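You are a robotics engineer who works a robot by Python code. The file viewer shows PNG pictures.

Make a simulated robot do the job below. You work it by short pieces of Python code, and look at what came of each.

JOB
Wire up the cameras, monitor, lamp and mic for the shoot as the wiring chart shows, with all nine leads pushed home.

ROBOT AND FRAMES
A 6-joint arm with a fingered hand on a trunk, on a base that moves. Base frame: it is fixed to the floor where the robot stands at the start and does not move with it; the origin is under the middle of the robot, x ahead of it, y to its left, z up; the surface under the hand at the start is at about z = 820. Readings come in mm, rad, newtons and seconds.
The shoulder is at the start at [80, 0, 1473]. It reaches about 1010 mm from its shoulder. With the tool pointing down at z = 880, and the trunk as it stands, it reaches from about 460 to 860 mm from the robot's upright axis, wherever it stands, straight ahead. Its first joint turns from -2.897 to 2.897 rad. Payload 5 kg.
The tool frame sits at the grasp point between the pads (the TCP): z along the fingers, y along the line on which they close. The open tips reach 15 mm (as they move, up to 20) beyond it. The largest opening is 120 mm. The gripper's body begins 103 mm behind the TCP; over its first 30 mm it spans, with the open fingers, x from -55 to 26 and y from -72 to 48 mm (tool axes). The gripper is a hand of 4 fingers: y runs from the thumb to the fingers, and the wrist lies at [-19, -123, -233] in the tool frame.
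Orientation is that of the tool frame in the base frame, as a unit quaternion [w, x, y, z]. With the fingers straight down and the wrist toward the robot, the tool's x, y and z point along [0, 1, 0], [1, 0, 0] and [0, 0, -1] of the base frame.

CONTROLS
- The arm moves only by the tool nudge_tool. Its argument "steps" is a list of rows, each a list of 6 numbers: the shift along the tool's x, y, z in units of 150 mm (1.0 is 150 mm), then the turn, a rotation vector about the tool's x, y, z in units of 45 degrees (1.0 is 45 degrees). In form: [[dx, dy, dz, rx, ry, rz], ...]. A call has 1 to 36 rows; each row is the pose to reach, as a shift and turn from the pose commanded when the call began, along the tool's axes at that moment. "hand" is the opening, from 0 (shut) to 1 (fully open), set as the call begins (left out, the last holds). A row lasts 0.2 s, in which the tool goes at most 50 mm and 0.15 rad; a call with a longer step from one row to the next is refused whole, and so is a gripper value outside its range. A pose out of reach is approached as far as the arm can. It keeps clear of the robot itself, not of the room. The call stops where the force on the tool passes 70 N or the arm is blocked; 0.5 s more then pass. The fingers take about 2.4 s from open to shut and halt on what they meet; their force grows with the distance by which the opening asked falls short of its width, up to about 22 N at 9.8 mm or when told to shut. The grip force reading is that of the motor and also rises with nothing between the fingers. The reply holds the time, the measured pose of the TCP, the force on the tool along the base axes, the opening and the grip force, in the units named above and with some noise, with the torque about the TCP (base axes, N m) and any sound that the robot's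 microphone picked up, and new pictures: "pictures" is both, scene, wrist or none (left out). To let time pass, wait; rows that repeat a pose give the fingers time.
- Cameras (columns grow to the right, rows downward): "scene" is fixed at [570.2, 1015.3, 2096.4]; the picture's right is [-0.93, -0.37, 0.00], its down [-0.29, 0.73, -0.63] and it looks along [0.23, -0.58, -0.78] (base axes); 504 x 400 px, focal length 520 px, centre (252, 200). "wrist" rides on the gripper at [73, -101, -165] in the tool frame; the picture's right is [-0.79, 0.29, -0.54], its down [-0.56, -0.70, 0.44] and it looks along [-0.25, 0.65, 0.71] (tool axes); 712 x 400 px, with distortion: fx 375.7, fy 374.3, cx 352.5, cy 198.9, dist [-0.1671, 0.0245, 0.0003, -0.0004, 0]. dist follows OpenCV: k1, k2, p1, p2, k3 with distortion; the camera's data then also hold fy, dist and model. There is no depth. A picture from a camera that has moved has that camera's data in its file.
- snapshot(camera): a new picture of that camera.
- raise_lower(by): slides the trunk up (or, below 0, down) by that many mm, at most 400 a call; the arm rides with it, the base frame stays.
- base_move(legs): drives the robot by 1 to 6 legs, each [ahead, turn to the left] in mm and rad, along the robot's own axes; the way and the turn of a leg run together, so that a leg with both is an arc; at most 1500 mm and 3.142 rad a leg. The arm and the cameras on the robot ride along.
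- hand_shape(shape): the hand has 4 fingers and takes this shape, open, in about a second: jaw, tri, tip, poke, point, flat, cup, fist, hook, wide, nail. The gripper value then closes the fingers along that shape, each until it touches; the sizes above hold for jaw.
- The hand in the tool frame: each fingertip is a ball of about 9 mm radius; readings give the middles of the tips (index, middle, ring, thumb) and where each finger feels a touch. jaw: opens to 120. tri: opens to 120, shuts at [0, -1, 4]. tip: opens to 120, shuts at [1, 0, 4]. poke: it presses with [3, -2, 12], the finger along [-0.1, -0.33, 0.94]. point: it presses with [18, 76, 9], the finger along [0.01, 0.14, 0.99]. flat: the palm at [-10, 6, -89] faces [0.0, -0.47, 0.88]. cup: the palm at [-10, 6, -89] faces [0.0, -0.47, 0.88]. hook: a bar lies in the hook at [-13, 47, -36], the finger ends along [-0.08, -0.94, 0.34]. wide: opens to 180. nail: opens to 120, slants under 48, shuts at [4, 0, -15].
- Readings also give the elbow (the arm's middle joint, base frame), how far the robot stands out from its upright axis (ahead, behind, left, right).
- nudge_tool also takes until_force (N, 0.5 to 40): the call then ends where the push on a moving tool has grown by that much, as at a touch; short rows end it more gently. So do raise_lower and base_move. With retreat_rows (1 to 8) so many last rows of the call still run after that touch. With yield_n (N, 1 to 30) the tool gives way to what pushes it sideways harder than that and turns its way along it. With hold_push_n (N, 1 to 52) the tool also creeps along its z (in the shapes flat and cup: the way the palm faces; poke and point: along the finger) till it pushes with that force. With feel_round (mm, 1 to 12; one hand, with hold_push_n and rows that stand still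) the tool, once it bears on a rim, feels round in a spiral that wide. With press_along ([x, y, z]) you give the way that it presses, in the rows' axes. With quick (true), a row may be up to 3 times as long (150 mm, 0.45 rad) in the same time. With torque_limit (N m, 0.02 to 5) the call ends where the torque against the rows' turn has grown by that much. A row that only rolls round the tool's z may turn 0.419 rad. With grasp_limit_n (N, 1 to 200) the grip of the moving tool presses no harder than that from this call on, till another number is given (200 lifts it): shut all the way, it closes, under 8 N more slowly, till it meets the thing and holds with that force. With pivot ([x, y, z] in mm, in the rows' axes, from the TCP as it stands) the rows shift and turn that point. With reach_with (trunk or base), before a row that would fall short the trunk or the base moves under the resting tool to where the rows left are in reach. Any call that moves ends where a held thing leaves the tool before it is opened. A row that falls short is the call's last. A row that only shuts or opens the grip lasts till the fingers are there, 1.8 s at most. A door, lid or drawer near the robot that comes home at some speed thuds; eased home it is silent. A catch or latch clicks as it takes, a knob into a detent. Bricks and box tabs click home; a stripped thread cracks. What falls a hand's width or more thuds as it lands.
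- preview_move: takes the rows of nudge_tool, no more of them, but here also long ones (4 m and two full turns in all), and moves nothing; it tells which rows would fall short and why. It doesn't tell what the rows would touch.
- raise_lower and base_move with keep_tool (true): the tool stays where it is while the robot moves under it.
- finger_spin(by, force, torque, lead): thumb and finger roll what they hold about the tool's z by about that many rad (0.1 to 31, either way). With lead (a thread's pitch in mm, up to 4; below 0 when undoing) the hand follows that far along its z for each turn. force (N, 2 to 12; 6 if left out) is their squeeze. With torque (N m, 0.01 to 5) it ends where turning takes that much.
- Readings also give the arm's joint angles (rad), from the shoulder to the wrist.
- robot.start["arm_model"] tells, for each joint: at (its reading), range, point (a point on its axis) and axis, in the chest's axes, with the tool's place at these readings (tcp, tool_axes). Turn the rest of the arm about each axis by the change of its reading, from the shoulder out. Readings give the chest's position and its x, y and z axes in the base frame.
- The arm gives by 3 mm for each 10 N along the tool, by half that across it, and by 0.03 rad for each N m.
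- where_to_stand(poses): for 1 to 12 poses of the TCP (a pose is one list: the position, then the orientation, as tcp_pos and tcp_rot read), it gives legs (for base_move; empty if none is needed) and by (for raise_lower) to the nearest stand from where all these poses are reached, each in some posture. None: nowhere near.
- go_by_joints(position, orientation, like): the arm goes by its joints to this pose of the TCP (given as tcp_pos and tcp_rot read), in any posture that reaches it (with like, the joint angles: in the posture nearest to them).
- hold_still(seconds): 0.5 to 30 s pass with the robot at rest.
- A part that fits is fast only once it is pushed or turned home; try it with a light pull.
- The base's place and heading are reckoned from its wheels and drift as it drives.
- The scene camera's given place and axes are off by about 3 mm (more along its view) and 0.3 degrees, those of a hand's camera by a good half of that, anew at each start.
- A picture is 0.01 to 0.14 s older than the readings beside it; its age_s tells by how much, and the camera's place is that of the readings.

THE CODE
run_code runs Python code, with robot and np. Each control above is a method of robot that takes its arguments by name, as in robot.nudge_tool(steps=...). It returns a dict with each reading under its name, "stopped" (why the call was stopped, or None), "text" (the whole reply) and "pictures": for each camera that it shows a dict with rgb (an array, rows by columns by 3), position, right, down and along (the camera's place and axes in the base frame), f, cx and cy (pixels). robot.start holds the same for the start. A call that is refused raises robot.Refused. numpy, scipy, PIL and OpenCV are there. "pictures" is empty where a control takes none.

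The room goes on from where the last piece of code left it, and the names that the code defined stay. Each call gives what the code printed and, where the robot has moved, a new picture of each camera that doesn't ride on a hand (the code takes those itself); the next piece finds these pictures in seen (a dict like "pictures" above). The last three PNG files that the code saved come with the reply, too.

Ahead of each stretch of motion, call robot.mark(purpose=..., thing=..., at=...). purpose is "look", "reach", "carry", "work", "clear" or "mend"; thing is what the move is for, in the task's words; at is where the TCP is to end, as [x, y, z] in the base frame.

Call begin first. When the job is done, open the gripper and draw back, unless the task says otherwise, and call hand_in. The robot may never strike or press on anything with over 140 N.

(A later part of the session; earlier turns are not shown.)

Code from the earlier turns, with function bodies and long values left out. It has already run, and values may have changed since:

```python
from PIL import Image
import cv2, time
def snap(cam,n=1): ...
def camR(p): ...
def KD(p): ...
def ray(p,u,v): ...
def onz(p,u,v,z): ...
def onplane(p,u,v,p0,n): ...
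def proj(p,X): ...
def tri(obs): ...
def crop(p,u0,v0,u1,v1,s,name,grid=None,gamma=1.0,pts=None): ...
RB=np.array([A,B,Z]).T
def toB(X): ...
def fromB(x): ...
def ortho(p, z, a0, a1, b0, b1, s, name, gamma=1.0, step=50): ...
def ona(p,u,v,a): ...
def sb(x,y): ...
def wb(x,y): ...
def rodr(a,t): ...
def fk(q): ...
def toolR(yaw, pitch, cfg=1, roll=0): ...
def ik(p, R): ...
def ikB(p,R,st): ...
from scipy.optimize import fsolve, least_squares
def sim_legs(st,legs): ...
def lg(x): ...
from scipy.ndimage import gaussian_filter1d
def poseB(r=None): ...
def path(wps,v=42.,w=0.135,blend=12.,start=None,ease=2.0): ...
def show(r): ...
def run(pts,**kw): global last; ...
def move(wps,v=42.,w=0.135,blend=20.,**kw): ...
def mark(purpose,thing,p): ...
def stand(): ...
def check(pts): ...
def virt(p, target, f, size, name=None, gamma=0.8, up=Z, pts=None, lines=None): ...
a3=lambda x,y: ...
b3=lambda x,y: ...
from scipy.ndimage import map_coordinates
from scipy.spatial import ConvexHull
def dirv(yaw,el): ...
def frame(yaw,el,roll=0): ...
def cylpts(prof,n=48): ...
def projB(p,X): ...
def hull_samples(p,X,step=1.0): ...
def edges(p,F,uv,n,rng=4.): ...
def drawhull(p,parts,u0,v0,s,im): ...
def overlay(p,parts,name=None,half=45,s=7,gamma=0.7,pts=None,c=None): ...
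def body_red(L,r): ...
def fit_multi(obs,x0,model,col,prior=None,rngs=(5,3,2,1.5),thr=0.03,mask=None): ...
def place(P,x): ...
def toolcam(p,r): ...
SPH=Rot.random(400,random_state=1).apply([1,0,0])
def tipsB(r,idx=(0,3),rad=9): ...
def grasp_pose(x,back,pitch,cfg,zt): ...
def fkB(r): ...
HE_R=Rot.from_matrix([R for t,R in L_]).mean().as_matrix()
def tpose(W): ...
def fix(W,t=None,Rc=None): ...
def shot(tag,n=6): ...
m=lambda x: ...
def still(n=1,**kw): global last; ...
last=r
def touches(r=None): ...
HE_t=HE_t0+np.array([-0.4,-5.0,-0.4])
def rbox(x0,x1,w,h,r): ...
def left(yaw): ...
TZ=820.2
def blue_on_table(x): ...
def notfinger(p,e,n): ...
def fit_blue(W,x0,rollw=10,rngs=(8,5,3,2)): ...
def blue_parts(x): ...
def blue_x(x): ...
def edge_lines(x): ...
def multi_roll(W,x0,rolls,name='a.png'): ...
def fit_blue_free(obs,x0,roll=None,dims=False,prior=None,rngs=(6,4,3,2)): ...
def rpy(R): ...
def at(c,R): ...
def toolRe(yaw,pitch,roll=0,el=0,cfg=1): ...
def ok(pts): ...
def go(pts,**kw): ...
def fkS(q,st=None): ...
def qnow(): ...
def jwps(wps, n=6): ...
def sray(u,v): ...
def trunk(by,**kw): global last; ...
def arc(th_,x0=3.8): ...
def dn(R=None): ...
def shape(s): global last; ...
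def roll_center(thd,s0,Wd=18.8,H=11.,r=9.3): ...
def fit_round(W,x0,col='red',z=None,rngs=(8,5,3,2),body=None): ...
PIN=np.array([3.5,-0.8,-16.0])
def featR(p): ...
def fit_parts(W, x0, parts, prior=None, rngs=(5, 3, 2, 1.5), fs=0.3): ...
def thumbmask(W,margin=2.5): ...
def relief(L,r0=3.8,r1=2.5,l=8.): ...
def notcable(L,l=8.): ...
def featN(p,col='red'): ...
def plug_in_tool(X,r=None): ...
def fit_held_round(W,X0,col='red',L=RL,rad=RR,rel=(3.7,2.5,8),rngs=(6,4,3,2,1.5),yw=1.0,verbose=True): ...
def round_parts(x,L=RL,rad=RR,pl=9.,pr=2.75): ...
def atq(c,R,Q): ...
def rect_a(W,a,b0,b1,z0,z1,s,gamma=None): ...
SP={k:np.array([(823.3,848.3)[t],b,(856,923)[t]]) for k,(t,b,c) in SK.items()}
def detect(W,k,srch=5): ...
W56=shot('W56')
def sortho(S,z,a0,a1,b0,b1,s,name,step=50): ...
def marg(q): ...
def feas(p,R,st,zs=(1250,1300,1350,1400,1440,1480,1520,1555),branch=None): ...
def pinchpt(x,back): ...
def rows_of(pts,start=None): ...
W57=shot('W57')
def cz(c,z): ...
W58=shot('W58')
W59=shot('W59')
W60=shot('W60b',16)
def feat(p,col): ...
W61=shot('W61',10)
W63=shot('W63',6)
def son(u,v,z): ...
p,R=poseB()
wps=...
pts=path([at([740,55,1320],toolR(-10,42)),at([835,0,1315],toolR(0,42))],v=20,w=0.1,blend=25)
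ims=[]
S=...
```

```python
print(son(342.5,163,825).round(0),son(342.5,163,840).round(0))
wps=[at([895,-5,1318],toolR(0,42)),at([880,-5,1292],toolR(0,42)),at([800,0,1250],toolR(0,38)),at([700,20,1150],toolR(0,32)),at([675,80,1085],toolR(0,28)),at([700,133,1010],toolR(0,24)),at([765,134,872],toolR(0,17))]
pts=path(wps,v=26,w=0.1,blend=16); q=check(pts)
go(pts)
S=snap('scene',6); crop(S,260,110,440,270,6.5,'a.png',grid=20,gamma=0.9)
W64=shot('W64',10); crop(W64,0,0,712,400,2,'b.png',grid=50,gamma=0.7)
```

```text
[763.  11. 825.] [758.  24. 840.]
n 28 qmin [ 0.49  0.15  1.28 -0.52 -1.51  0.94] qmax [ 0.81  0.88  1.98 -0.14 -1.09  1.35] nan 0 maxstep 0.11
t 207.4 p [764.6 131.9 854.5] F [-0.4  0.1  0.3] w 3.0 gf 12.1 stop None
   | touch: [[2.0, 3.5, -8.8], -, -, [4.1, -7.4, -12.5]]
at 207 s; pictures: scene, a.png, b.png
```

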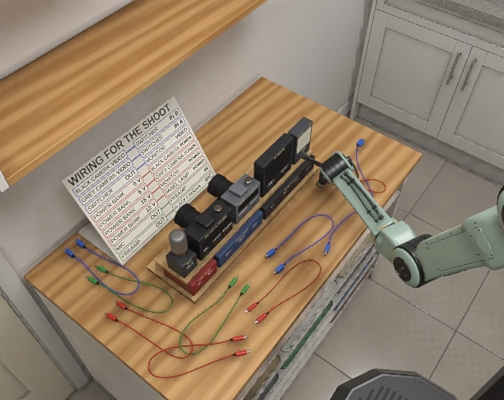

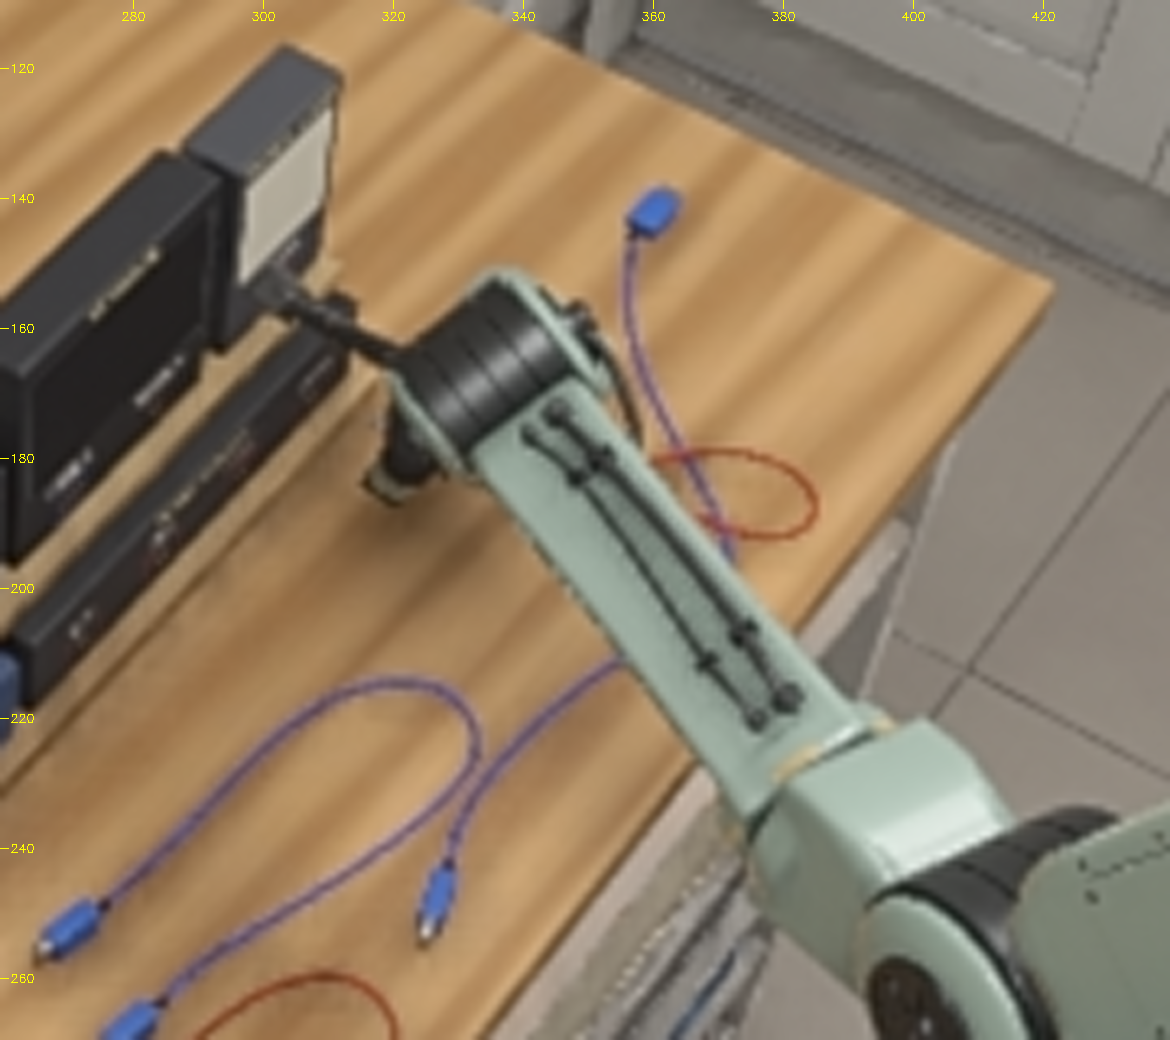

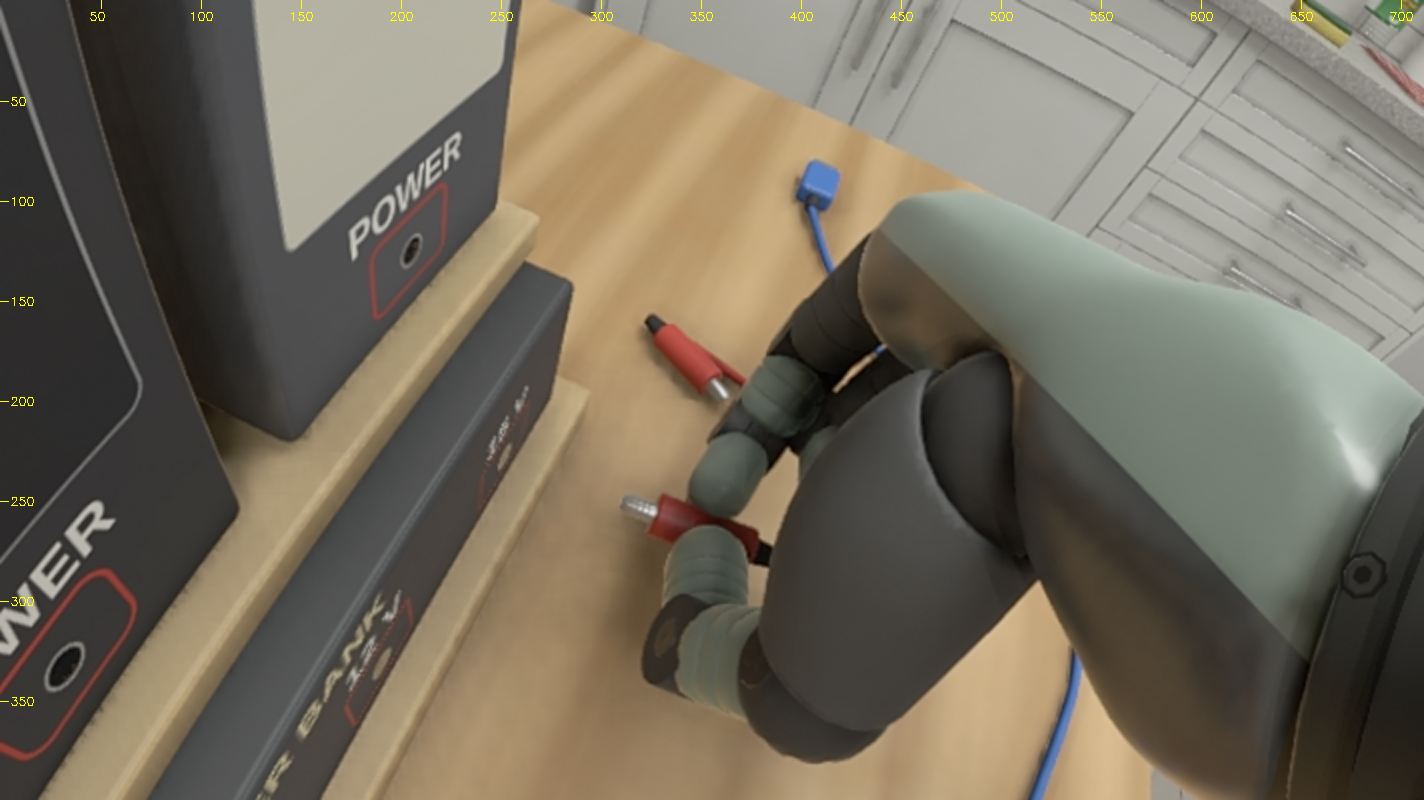

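```python
for k,b in dict(PRE_IN=659.6,PRE_OUT=611.1,IN_A=535,IN_B=474.5,SW_OUT=414.6).items(): SP[k]=np.array([823.3,b,855.8])
for k,b in {'5V':324.8,'9V':261,'12V':196.8,'15V':133.3}.items(): SP[k]=np.array([823.3,b,855.8])
for k,b in dict(MIC_OUT=659,BC_MIC=594.5,BC_VID=550,BC_PWR=507,GC_PWR=438.5,GC_VID=387.5,MON_VID=304.4,MON_PWR=234.4,LAMP=137.4).items(): SP[k]=np.array([848.3,b,923.3])
def sock_ov(W,ks,name,half=28,s=8):
    ims=[]
    for k in ks:
        t=np.arange(24)*np.pi/12; ring=SP[k]+np.c_[0*t,4.2*np.cos(t),4.2*np.sin(t)]
        ims.append(overlay(W,[ring],None,half=half,s=s,gamma=0.55,pts=SP[k][None]))
    Image.fromarray(np.hstack(ims)).save(name)
sock_ov(W64,['15V','12V','LAMP','MON_PWR'],'a.png',half=24)
p,R=poseB(); c0=p+R@PIN
X,D=fit_held_round(W64,np.r_[c0+[16,0,-3],0,0]); overlay(W64,round_parts(X),'b.png',half=50,s=9)
print(last['fingertips'],last['touch'])
```

```text
plug [778.74 135.06 864.52  -2.73  -7.31] sd [0.17 0.51 0.83 0.87 1.33] res 0.28 [94, 9] | pinch 16.2 behind front, axis off pinch [-1.4 -2.   3.3] dir [0.908 0.053 0.416]
[[4.6, 8.8, -15.1], [-11.0, -3.1, -68.7], [-33.8, -4.6, -78.2], [1.9, -14.2, -15.6]] [[2.0, 3.5, -8.8], None, None, [4.1, -7.4, -12.5]]
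at 207 s; pictures: a.png, b.png
```

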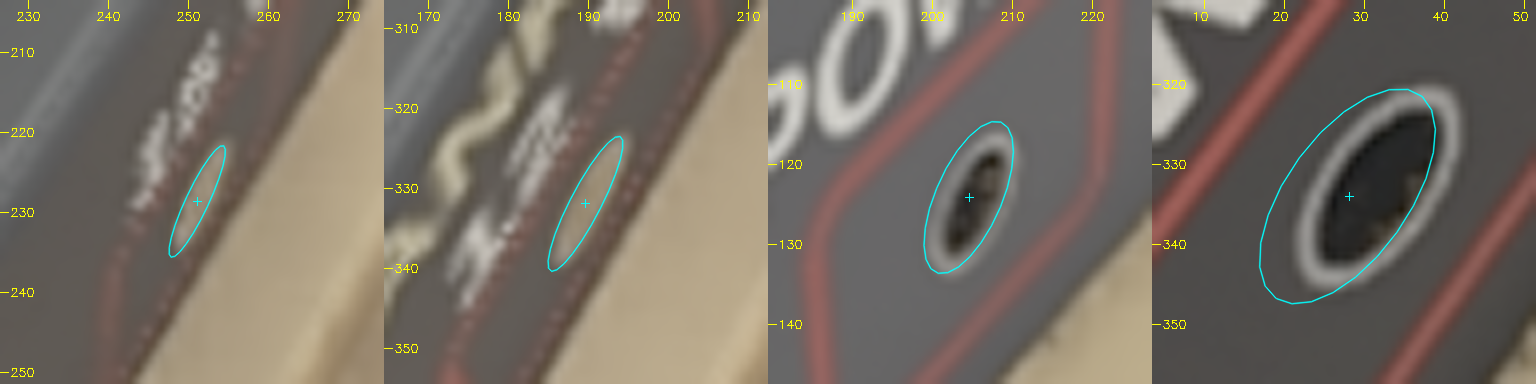

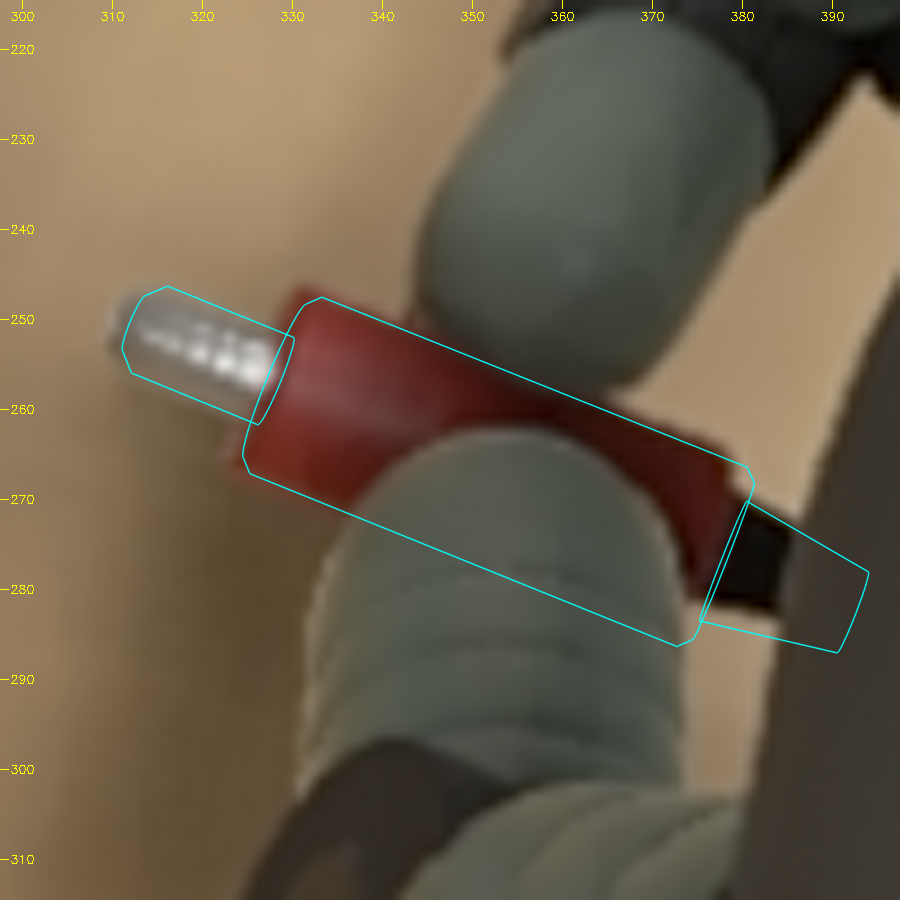

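```python
def edgesC(W,uv,n,rng,sig=None):
    if 'sq' not in W: W['sq']=np.sqrt(np.clip(W['f32'],0,255)/255)
    ts=np.arange(-rng-2,rng+2.01,0.2); tt=np.c_[-n[:,1],n[:,0]]; f=0
    for k,wk in((-1,.25),(0,.5),(1,.25)):
        U=uv[:,None,:]+ts[None,:,None]*n[:,None,:]+k*tt[:,None,:]
        f=f+wk*np.stack([map_coordinates(W['sq'][...,c],[U[...,1],U[...,0]],order=1,mode='nearest') for c in range(3)],-1)
    g=np.linalg.norm(gaussian_filter1d(f,2.5,axis=1,order=1)*5,axis=2)
    sig=sig or rng; gw=np.where(np.abs(ts)[None]<=rng,g*np.exp(-0.5*(ts/sig)**2)[None],-1); k=gw.argmax(1); off=[];st=[]
    for i,kk in enumerate(k):
        for _ in range(4):
            if 0<kk<len(ts)-1:
                if g[i,kk+1]>g[i,kk]: kk+=1
                elif g[i,kk-1]>g[i,kk]: kk-=1
        sl=slice(max(0,kk-5),kk+6); w=np.clip(g[i,sl]-0.6*g[i,kk],0,None)+1e-9; off.append((w*ts[sl]).sum()/w.sum()); st.append(g[i,kk])
    return np.array(off),np.array(st)
def inside(uvh,e,margin=0):
    H=ConvexHull(uvh); return (e@H.equations[:,:2].T+H.equations[:,2]).max(1)<margin
def finger_hulls(W):
    r=W['r']; p,R=poseB(r); ft=np.array(r['fingertips']); nail=r['shape']=='nail'
    c=p+R@ft[3]; ax=R@np.array([0,-0.95,-0.3]) if nail else R@np.array([0,-0.45,-0.9])
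    T=projB(W,np.concatenate([c+9.8*SPH,c+ax*22+11*SPH]))
    I=projB(W,p+R@ft[0]+8.3*SPH)
    palm=np.array([[381,300],[386,262],[395,228],[420,190],[700,190],[700,399],[381,399]],float)
    return T,I,palm
def fitC(obs,x0,partsf,prior=None,rngs=(3,2,1.5,1.2),thr=0.025,fs=0.25,useI=True,wts=None):
    # obs: list of W; partsf(x,W)-> list of convex point sets (bench)
    x=np.array(x0,float)
    for rng in rngs:
        D=[]
        for W in obs:
            T,I,palm=finger_hulls(W); Ps=partsf(x,W); hs=[projB(W,P) for P in Ps]
            for k,P in enumerate(Ps):
                i,j,t,n=hull_samples(W,P); uv=projB(W,P[i]*(1-t[:,None])+P[j]*t[:,None])
                m_=~inside(T,uv,2.5)&~inside(palm,uv,1)&(uv[:,0]>3)&(uv[:,0]<708)&(uv[:,1]>3)&(uv[:,1]<396)
                if useI: m_&=~inside(I,uv,0.5)
                for k2,h in enumerate(hs):
                    if k2!=k: m_&=~inside(h,uv,1.3)
                if m_.sum()==0: continue
                i,j,t,n,uv=i[m_],j[m_],t[m_],n[m_],uv[m_]
                off,g=edgesC(W,uv,n,rng); m_=(g>thr)&(np.abs(off)<rng+0.3)
                D.append((W,k,i[m_],j[m_],t[m_],n[m_],(uv+n*off[:,None])[m_],np.clip(g[m_]/0.08,0.3,1)*(1 if wts is None else wts[k])))
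        def res(x):
            r=[]; cache={}
            for W,k,i,j,t,n,e,w in D:
                if id(W) not in cache: cache[id(W)]=partsf(x,W)
                P=cache[id(W)][k]
                if len(i): r.append(w*((projB(W,P[i]*(1-t[:,None])+P[j]*t[:,None])-e)*n).sum(1))
            if prior: r.append(np.array(prior(x),float))
            return np.concatenate(r)
        s=least_squares(res,x,loss='soft_l1',f_scale=fs); x=s.x
    cov=np.linalg.pinv(s.jac.T@s.jac)*0.3**2*3
    return x,float(np.median(np.abs(s.fun))),D,np.sqrt(np.diag(cov))
def rparts(x,dm):
    L,r,pl,pr,r0,r1=dm
    return [place(cylpts([(-L,r-.5),(-L+1.5,r),(0,r)],32),x),place(cylpts([(0,pr),(pl-2,pr),(pl-0.9,pr*0.8),(pl,pr*0.35)],24),x),place(cylpts([(-L,r0),(-L-8,r1)],24),x)]
def showfit(W,parts,D,name,half=50,s=9,c=None):
    c=projB(W,np.concatenate(parts)).mean(0) if c is None else c
    u0=int(np.clip(c[0]-half,0,712-2*half));v0=int(np.clip(c[1]-half*0.7,0,400-1.4*half))
    im=crop(W,u0,v0,u0+2*half,v0+int(1.4*half),s,None,gamma=0.6,grid=10); drawhull(W,parts,u0,v0,s,im)
    for d in D:
        if d[0] is W:
            for u,v in d[6]: cv2.circle(im,(int((u-u0+.5)*s),int((v-v0+.5)*s)),1,(255,255,0),-1)
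    if name: Image.fromarray(im).save(name)
    return im
x0=[662,207.1,-88.8,28,5.55,9,2.75,3.7]
pf=lambda x,W:rparts([x[0],x[1],TZ+x[4]-0.1,x[2],0],list(x[3:8])+[2.5])
ims=[]
for W,xx in((W58,x0),(W57,[663,206.7,-89.9]+x0[3:]),(W56,[661.9,208.1,-89.2]+x0[3:])):
    x,e,D,sd=fitC([W],xx,pf,prior=lambda x:(x[3:]-np.array(x0[3:]))/2); print(x.round(2),sd.round(2),round(e,2)); ims.append(showfit(W,pf(x,W),D,None,s=7))
Image.fromarray(np.hstack(ims[:2])).save('a.png'); Image.fromarray(ims[2]).save('b.png')
```

```text
[662.7  207.11 -88.93  27.6    6.07   9.62   2.13   3.77] [0.06 0.12 0.22 0.24 0.04 0.23 0.08 0.16] 0.16
[663.38 206.73 -88.28  27.98   5.68   9.28   2.     3.7 ] [0.08 0.12 0.46 1.04 0.05 0.28 0.11 1.04] 0.18
[662.38 207.78 -88.08  28.36   5.59   8.54   0.77   3.6 ] [0.2  0.17 0.4  0.24 0.05 0.39 0.19 0.22] 0.17
at 207 s; pictures: a.png, b.png
```

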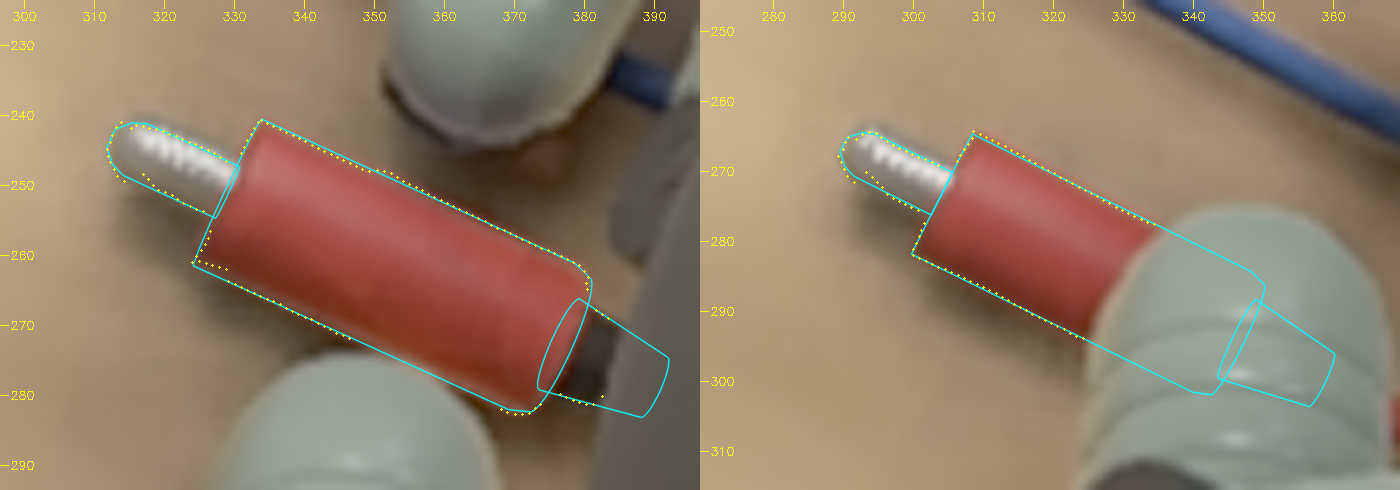

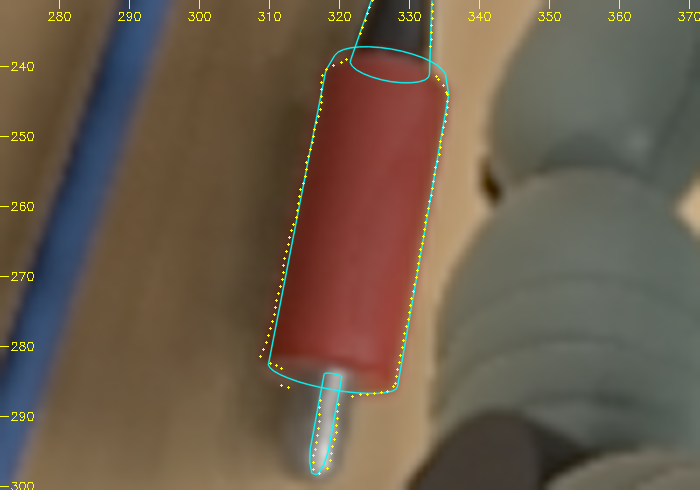

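```python
DM={'red':[28,5.7,9.5,2.65,3.7,2.5],'green':[28,5.7,14,1.75,3.7,2.5]}
def rparts(x,dm):
    L,r,pl,pr,r0,r1=dm
    return [place(cylpts([(-L,r-.8),(-L+1.2,r-.25),(-L+4,r),(0,r)],32),x),place(cylpts([(0,pr),(pl-2,pr),(pl-0.9,pr*0.8),(pl,pr*0.35)],24),x),place(cylpts([(-L,r0),(-L-8,r1)],24),x)]
def held_X(h,r):
    # h: front-face centre in tool (3), direction slopes (dy,dz as angles deg) -> bench pose
    p,R=poseB(r); d=hdir(h); D=R@d; f=p+R@h[:3]
    return np.r_[f,np.degrees(np.arctan2(D[1],D[0])),np.degrees(np.arcsin(D[2]))]
def hdir(h):
    y,z=np.radians(h[3:5]); return np.array([np.cos(y)*np.cos(z),np.sin(y),np.cos(y)*np.sin(z)])
def pin_of(r):
    ft=np.array(r['fingertips']); return np.array([(ft[0,0]+ft[3,0])/2,(ft[0,1]-8+ft[3,1]+9.6)/2,(ft[0,2]+ft[3,2])/2])
def fit_held(W,h0,col='red',yaw0=0.,ysd=3.,name='b.png',zoff=4.,search=True):
    r=W['r']; pin=pin_of(r); p,R=tpose(W); p=toB(p); R=RB.T@R
    def X(h):
        D=R@hdir(h); return np.r_[p+R@h[:3],np.degrees(np.arctan2(D[1],D[0])),np.degrees(np.arcsin(D[2]))]
    def near(h):
        d=hdir(h); s=(pin-h[:3])@d; return h[:3]+s*d,s
    def prior(h):
        q,s=near(h); return [(q[1]-pin[1])/0.7*1.0,(q[2]-pin[2]-zoff)/2.5,(h[3]-yaw0)/ysd]
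    pf=lambda h,W:rparts(X(h),DM[col]); best=None
    for dd in ([(0,0),(3,0),(-3,0),(0,2),(0,-2)] if search else [(0,0)]):
        try: h,e,D,sd=fitC([W],np.array(h0,float)+[dd[0],0,dd[1],0,0],pf,prior,rngs=(4,3,2,1.5,1.2),wts=(1,0.35,0.7))
        except Exception as ex: continue
        sc=sum(d[7].sum() for d in D)/(e+0.15)
        if best is None or sc>best[0]: best=(sc,h,e,D,sd)
    _,h,e,D,sd=best; q,s=near(h); tip=h[:3]+DM[col][2]*hdir(h)
    print('held',h.round(1),'sd',sd.round(1),'res',round(e,2),'| back',round(-s,1),'axis-pin',(q-pin).round(1),'tip',tip.round(1),'| bench',X(h).round(1))
    im=showfit(W,pf(h,W),D,name,s=8)
    return h,im
ims=[]
for W in (W59,W60,W61,W64):
    h,im=fit_held(W,[18,-2,-7,0,16],name=None,search=False); ims.append(im)
Image.fromarray(np.vstack([np.hstack(ims[:2]),np.hstack(ims[2:])])).save('a.png')
```

```text
held [16.5 -0.8 -3.3 -0.  22.6] sd [0.4 0.5 0.8 1.3 2.1] res 0.15 | back 16.6 axis-pin [-2.2 -0.   5.4] tip [25.3 -0.8  0.3] | bench [662.8 207.6 822.7 -88.2  -6.6]
held [17.7 -3.1 -6.2 -2.6 18.6] sd [0.6 0.9 1.3 1.5 2.5] res 0.15 | back 16.5 axis-pin [-1.3 -1.6  3.6] tip [26.7 -3.5 -3.2] | bench [664.6 205.9 842.1 -85.5  -2.8]
held [17.5 -2.6 -4.8 -2.  18.8] sd [0.5 0.6 0.9 1.8 2.9] res 0.08 | back 16.0 axis-pin [-1.8 -0.   5.2] tip [26.5 -2.9 -1.7] | bench [665.2 207.4 852.  -86.2  -2.9]
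held [16.  -0.8 -1.7 -0.1 21.7] sd [0.5 0.9 1.3 1.3 2.1] res 0.17 | back 16.9 axis-pin [-2.9  1.1  7.4] tip [24.8 -0.8  1.8] | bench [779.3 132.8 860.9   0.3  -4.4]
at 207 s; pictures: a.png
```

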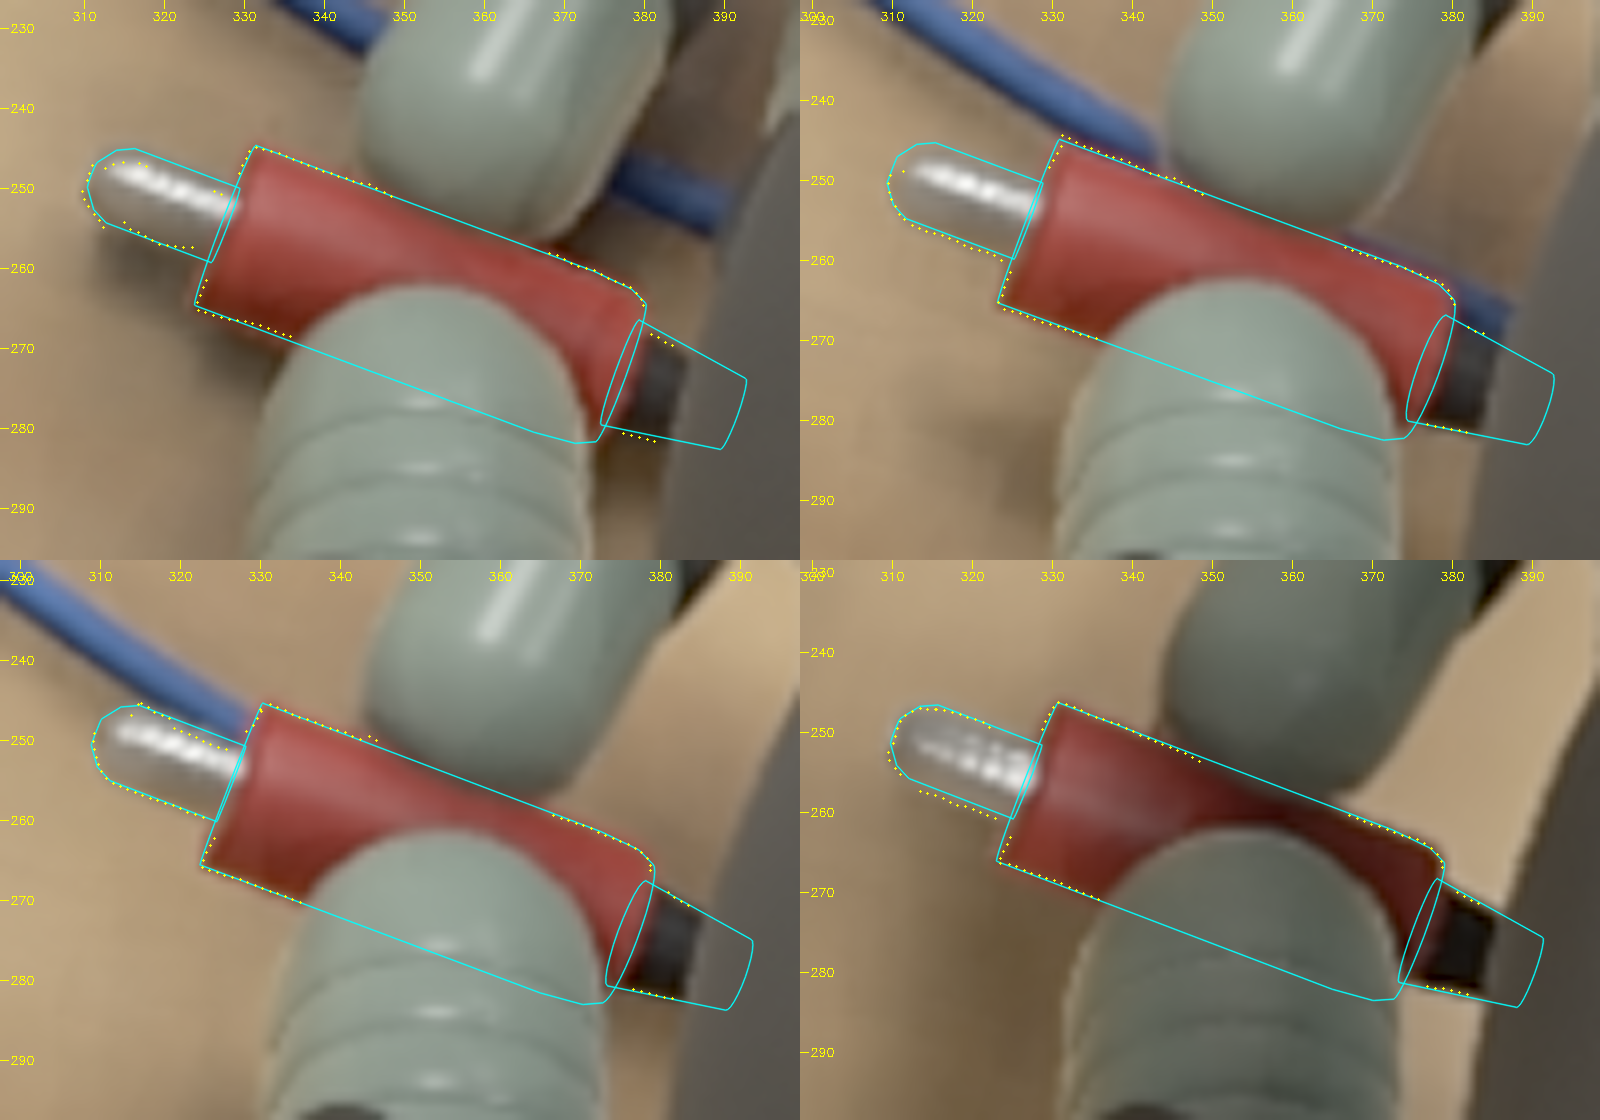

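```python
def tp(W):
    p,R=tpose(W); return toB(p),RB.T@R
def h_from_X(X,W):
    p,R=tp(W); f=R.T@(np.array(X[:3])-p); d=R.T@dirv(X[3],X[4]); return np.r_[f,np.degrees(np.arcsin(d[1])),np.degrees(np.arctan2(d[2],d[0]))]
def X_from_h(h,pR):
    p,R=pR; D=R@hdir(h); return np.r_[p+R@h[:3],np.degrees(np.arctan2(D[1],D[0])),np.degrees(np.arcsin(D[2]))]
def fit_table(W,x0,col='red',dz=0.,name='b.png',search=True,useI=True):
    pf=lambda x,W:rparts([x[0],x[1],TZ+5.5+dz,x[2],0],DM[col]); best=None
    for dd in([(0,0),(2.5,0),(-2.5,0),(0,2.5),(0,-2.5)] if search else [(0,0)]):
        try: x,e,D,sd=fitC([W],np.array(x0,float)+[dd[0],dd[1],0],pf,None,rngs=(4,3,2,1.5,1.2),wts=(1,0.35,0.7),useI=useI)
        except Exception: continue
        sc=sum(d[7].sum() for d in D)/(e+0.15)
        if best is None or sc>best[0]: best=(sc,x,e,D,sd)
    _,x,e,D,sd=best; X=np.array([x[0],x[1],TZ+5.5+dz,x[2],0]); print('table',X.round(1),'res',round(e,2),'n',sum(len(d[2]) for d in D))
    showfit(W,pf(x,W),D,name,s=8); return X
def track(W,h0,col='red',name='b.png',sd0=(3,0.7,1.2,1.5,5),rngs=(4,3,2,1.5,1.2),parts=None,wts=(1,0.35,0.7)):
    pR=tp(W); pin=pin_of(W['r']); h0=np.array(h0,float); s0=(pin-h0[:3])@hdir(h0); q0=h0[:3]+s0*hdir(h0)
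    def prior(h):
        q=h[:3]+s0*hdir(h); return np.r_[(q-q0),h[3:5]-h0[3:5]]/np.array(sd0)*1.5
    pf=lambda h,W:rparts(X_from_h(h,pR),DM[col])
    h,e,D,sd=fitC([W],h0,pf,prior,rngs=rngs,wts=wts); s=(pin-h[:3])@hdir(h)
    print('held',h.round(1),'res',round(e,2),'| back',round(-s,1),'axis-pin',(h[:3]+s*hdir(h)-pin).round(1),'| bench',X_from_h(h,pR).round(1))
    showfit(W,pf(h,W),D,name,s=8); return h
X59=fit_table(W59,(664,207,-86),dz=0.5,search=False); h0=h_from_X(X59,W59); print(h0.round(1))
for W in (W60,W61,W64): h=track(W,h0)
```

```text
table [665.  207.6 826.2 -84.2   0. ] res 0.18 n 89
[17.6 -3.  -6.7 -3.9 16. ]
held [17.5 -3.3 -6.5 -4.  16.4] res 0.15 | back 16.1 axis-pin [-1.3 -1.4  4. ] | bench [664.7 206.2 842.4 -84.1  -0.5]
held [17.4 -3.  -5.6 -3.9 15.6] res 0.08 | back 15.3 axis-pin [-1.5  0.1  5.5] | bench [665.6 207.8 852.8 -84.3   0.3]
held [17.  -2.9 -4.9 -3.9 15.6] res 0.17 | back 16.1 axis-pin [-1.7  0.1  6.2] | bench [779.3 134.9 864.2   4.1   1.7]
at 207 s; pictures: b.png
```

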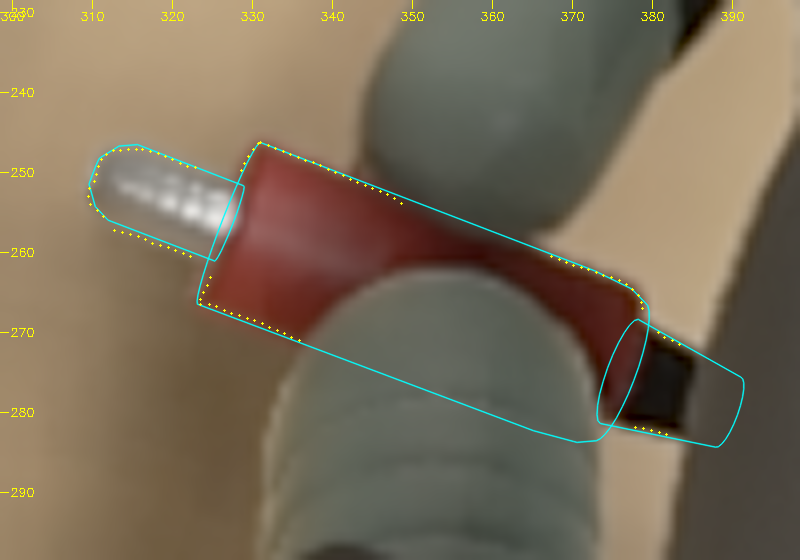

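```python
def R_for(h,roll,yaw=0,el=0):
    # tool orientation with the held plug along (yaw,el); roll 0 = pinch line level
    d=hdir(h); y=np.array([0,1.,0]); y=y-d*(y@d); y/=np.linalg.norm(y); A=np.array([d,y,np.cross(d,y)]).T
    D=dirv(yaw,el); Y=-left(yaw); B=np.array([D,Y,np.cross(D,Y)]).T
    return rodr(D,np.radians(roll))@B@A.T
def pose_for(h,front,roll,yaw=0,el=0):
    R=R_for(h,roll,yaw,el); return np.array(front,float)-R@h[:3],R
CAMC=HE_t-12.5*HE_R[:,2]; CAMBOX=np.array([CAMC+HE_R@(12.5*np.array([i,j,k])) for i in(-1,1) for j in(-1,1) for k in(-1,1)])
def cambox(p,R):
    B=p+CAMBOX@R.T; return B.min(0).round(0),B.max(0).round(0)
print(cambox(*pose_for(h,SP['15V'],20)))
pre=SP['15V']-[9.5+4,0,0]
pts=path([pose_for(h,pre-[12,0,-2],18),pose_for(h,pre,20)],v=12,w=0.1,blend=14)
go(pts)
W65=shot('W65',10); h=track(W65,h); sock_ov(W65,['15V','12V','LAMP'],'a.png'); crop(W65,180,120,420,330,5,'c.png',gamma=0.6,grid=20,pts=projB(W65,SP['15V'][None]))
```

```text
(array([ 825.,  157., 1044.]), array([ 859.,  195., 1080.]))
t 209.0 p [796.2 135.4 848. ] F [ 0.1 -0.3 -0.1] w 3.0 gf 11.7 stop None
   | touch: [[1.3, 3.8, -8.8], -, -, [2.9, -8.4, -12.5]]
held [17.1 -3.  -4.5 -4.  16.4] res 0.13 | back 16.4 axis-pin [-1.8  0.   6.3] | bench [811.7 134.1 856.9  -0.1  -1. ]
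at 209 s; pictures: scene, b.png, a.png, c.png
```

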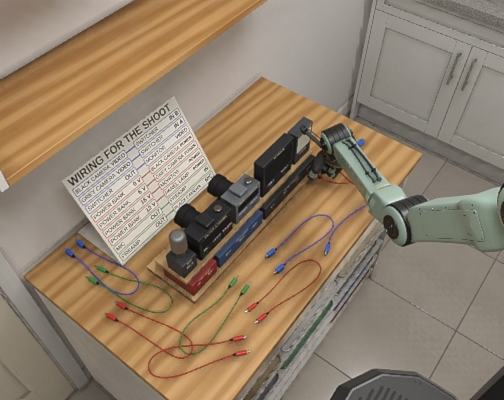

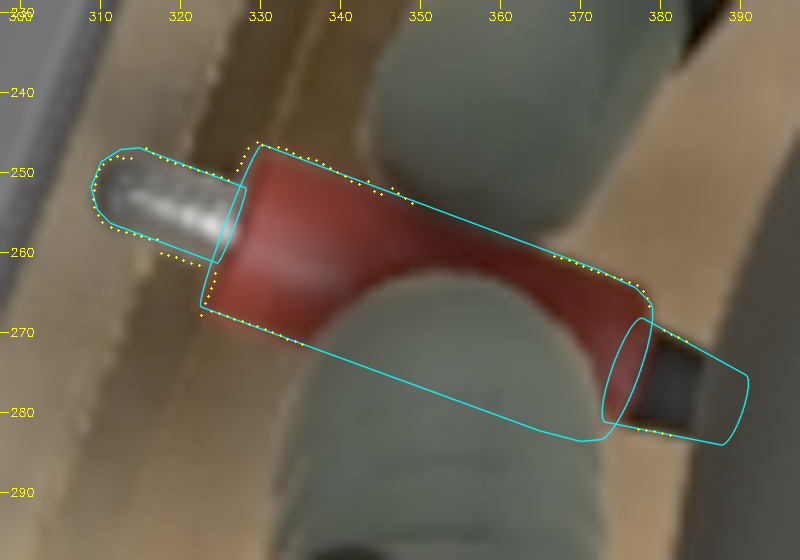

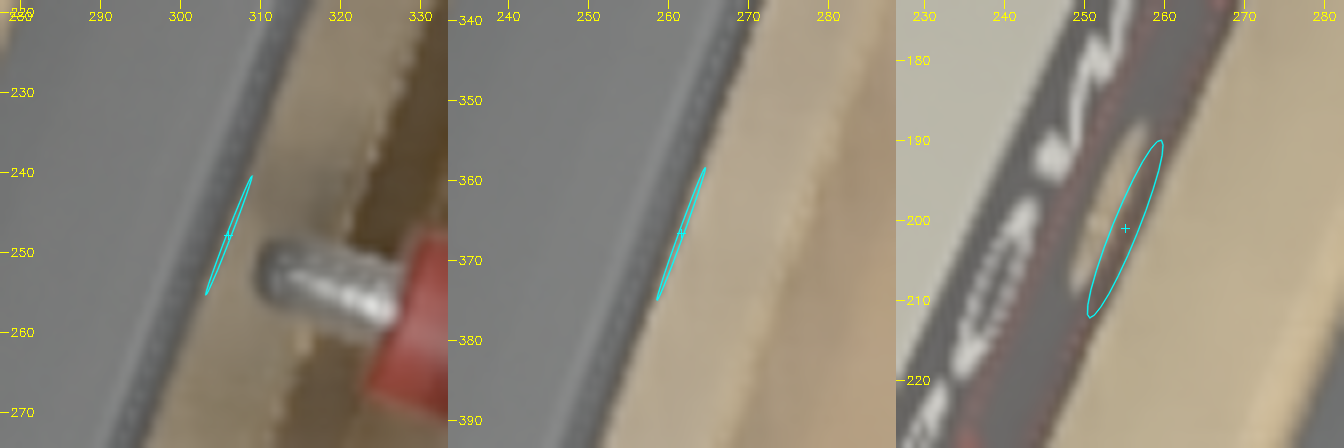

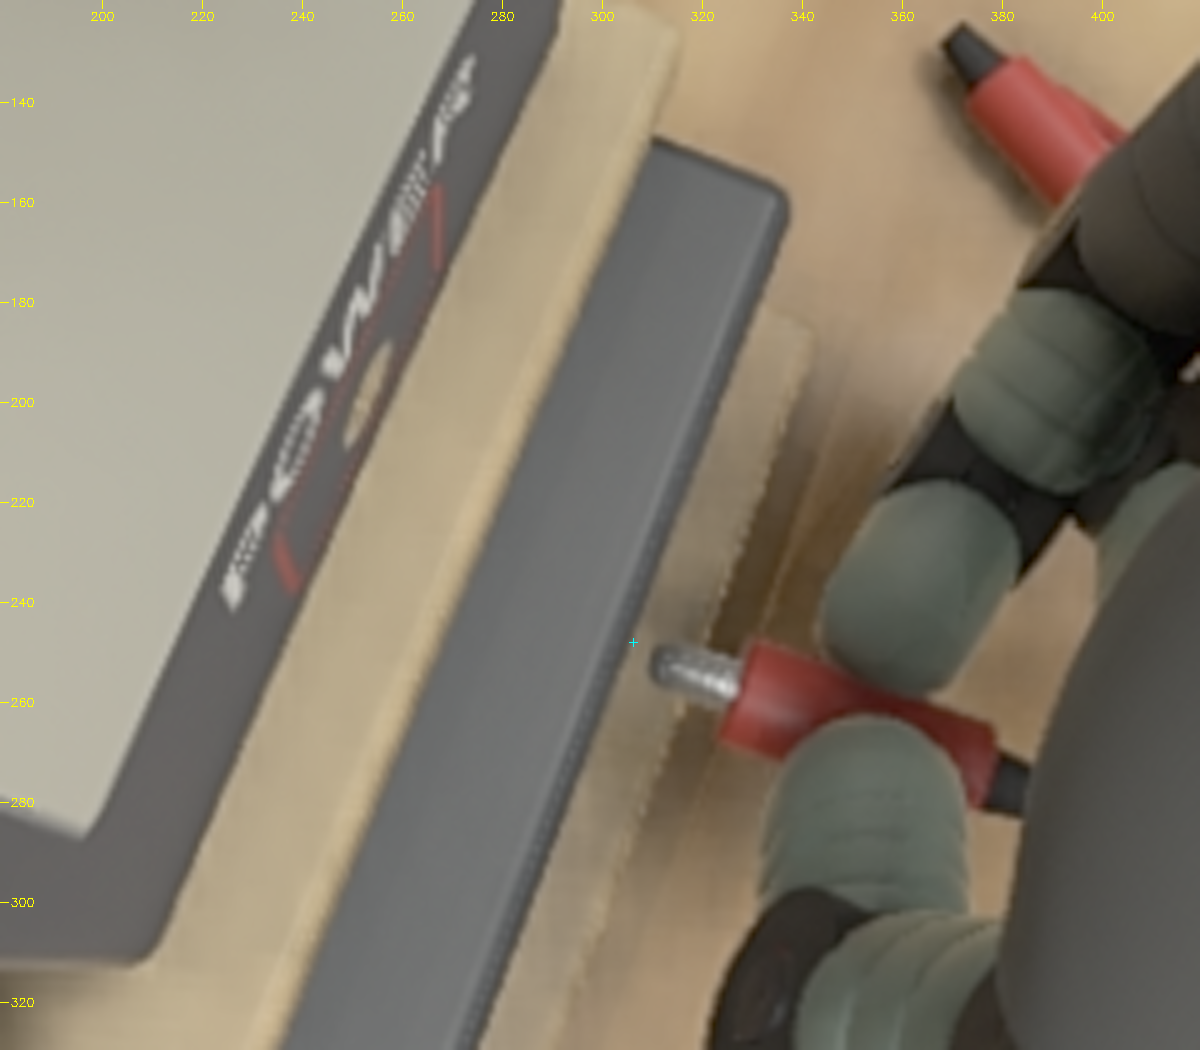

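```python
mark('work','red lead plug into power bank 15 V',pose_for(h,SP['15V'],20)[0])
def front(h,r=None): return X_from_h(h,poseB(r))
p,R=poseB(); f=front(h); d=SP['15V']-f[:3]; print(d)
pts=[(p+[min(s,d[0]+1.5),d[1],d[2]],R) for s in(1,3,5,7,9,11,13)]
go(pts,until_force=5)
print(front(h).round(1),last['ft_torque'])
W66=shot('W66',8); h2=track(W66,h)
```

```text
[11.599 -0.78  -1.13 ]
t 211.0 p [803.8 135.3 845.6] F [-0.6 -0.7  0.6] w 3.1 gf 11.7 stop stopped in row 7: the force on the tool changed by as much as was asked; the commanded pose now lies on the row's line, as far along as the tool got
   | touch: [[3.2, 3.6, -10.6], -, -, [1.0, -8.4, -12.7]]
   | stopped in row 7: the force on the tool changed by as much as was asked; the commanded pose now lies on the row's line, as far along as the tool got
[819.3 134.  854.6  -0.1  -0.9] [0.0, -0.03, 0.02]
held [17.1 -3.  -5.8 -3.8 11.1] res 0.21 | back 15.5 axis-pin [-1.3 -0.1  6.6] | bench [818.9 133.6 855.8  -2.    3.9]
at 211 s; pictures: scene, b.png
```

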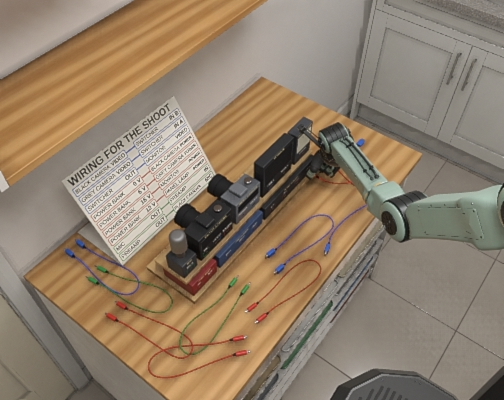

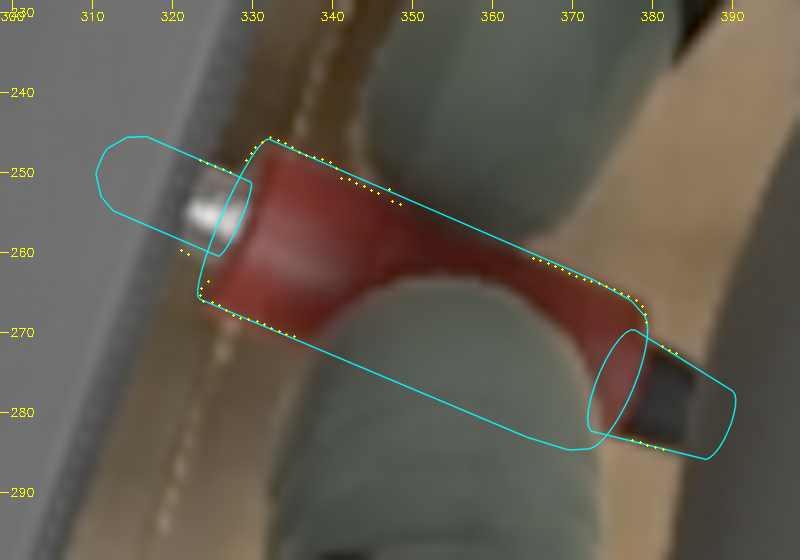

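```python
p,R=poseB()
pts=[(p+[s,0,0.5],R) for s in(1.5,3,4.5,6,7,8)]
go(pts,until_force=18)
print(front(h).round(1),last['ft_torque'],last['fingertips'])
W67=shot('W67',8); h2=track(W67,h)
```

```text
t 212.4 p [806.2 133.1 845.9] F [-8.8 -0.4  0. ] w 3.7 gf 12.1 stop None
   | touch: [[1.5, 3.8, -10.8], -, -, [0.7, -6.5, -12.7]]
[821.7 131.7 854.8  -0.2  -1. ] [-0.01, -0.06, -0.01] [[4.6, 8.8, -15.1], [-11.0, -3.1, -68.7], [-33.8, -4.6, -78.2], [0.9, -13.7, -15.6]]
held [17.2 -2.9 -5.3 -3.7 13. ] res 0.24 | back 16.4 axis-pin [-1.5 -0.2  6.4] | bench [821.6 131.4 855.6  -1.6   1.9]
at 212 s; pictures: scene, b.png
```

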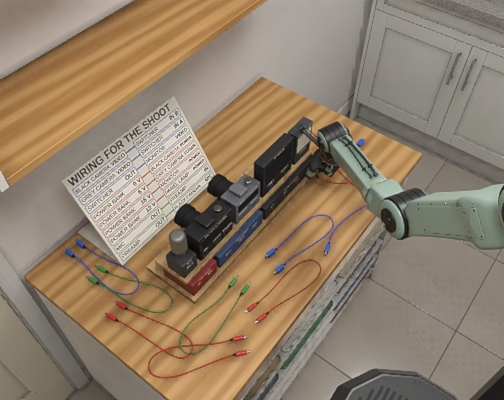

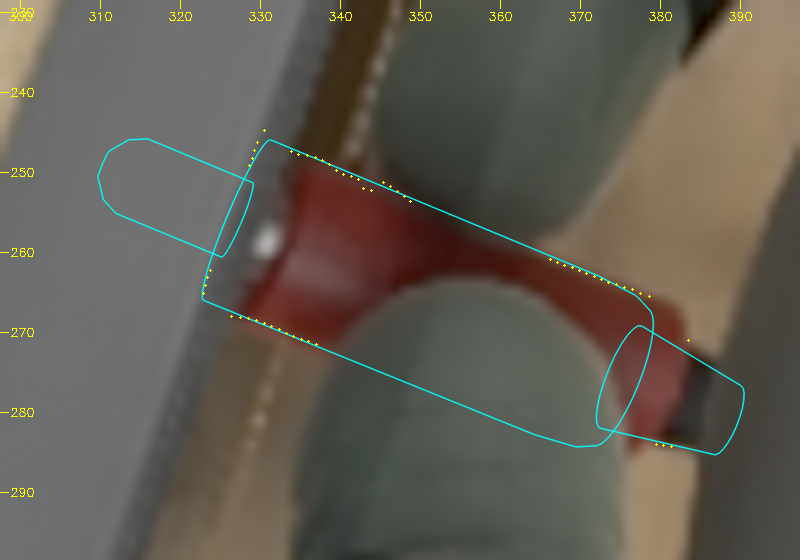

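```python
def along(v=(1,0,0)): return [float(k) for k in poseB()[1].T@np.array(v,float)]
still(6,hand=0,grasp_limit_n=20,hold_push_n=16,press_along=along())
print(front(h).round(1),last['ft_torque'],last['fingertips'])
W68=shot('W68',8); crop(W68,290,215,410,305,9,'a.png',gamma=0.6,grid=10);
```

```text
t 213.8 p [811.1 134.5 843.9] F [-14.2   0.8   1.8] w 4.0 gf 19.9 stop None
   | mean force: [-11.02, 2.36, 0.57]
   | touch: [[2.7, 3.3, -9.6], -, -, [1.9, -6.2, -12.5]]
   | heard: snap
[826.6 133.2 852.8  -0.1  -1.2] [0.01, -0.15, -0.03] [[6.8, 8.9, -14.3], [-11.0, -3.1, -68.7], [-33.8, -4.6, -78.2], [-0.2, -13.8, -17.1]]
at 214 s; pictures: scene, a.png
```

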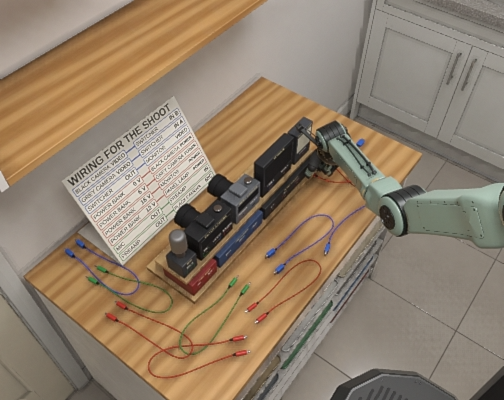

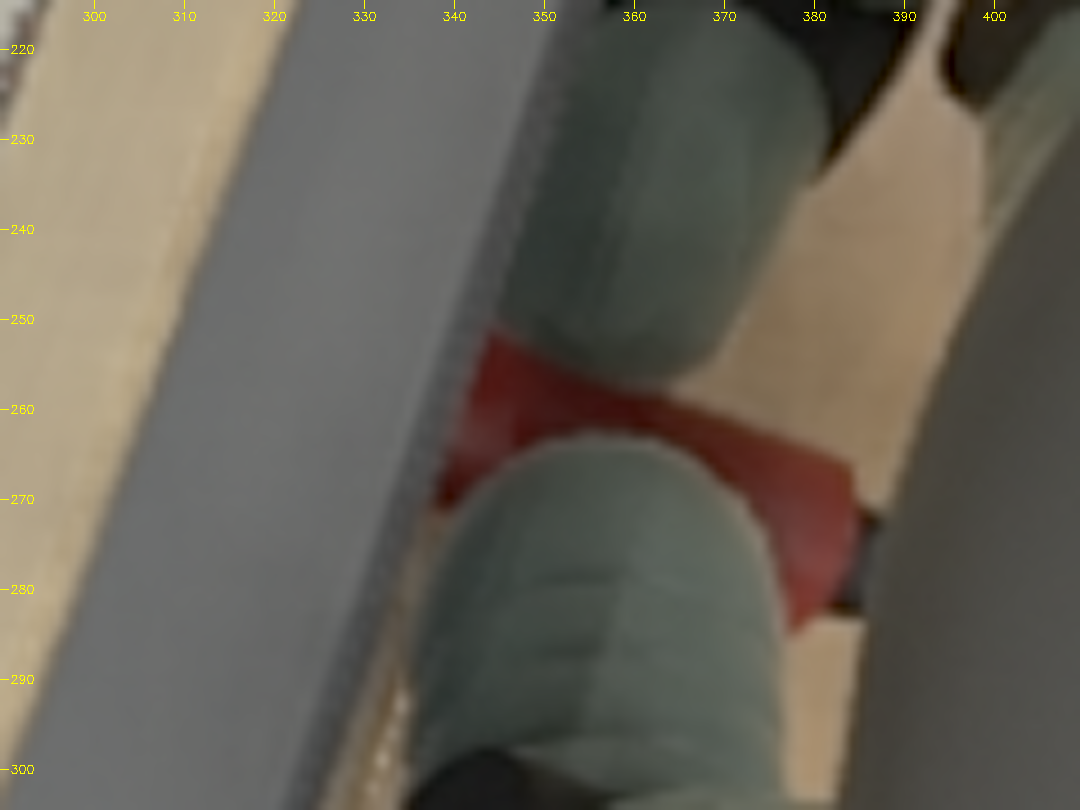

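```python
DONE=['15V']
ortho(W64,TZ+5,720,860,-30,130,6,'a.png',gamma=0.8,step=20)
print(toB(onz(W64,357,193,TZ+5.5)).round(1),toB(onz(W64,333,167,TZ+5.5)).round(1))
print('corner board',toB(onz(W64,294,196,835)).round(1),'bank',toB(onz(W64,286,142,887)).round(1),'shelf',toB(onz(W64,269,108,905)).round(1))
```

```text
[776.1  50.8 825.7] [800.9  36.2 825.7]
corner board [814.7  84.6 835. ] bank [825.6  92.3 887. ] shelf [838.6  92.2 905. ]
at 214 s; pictures: a.png
```

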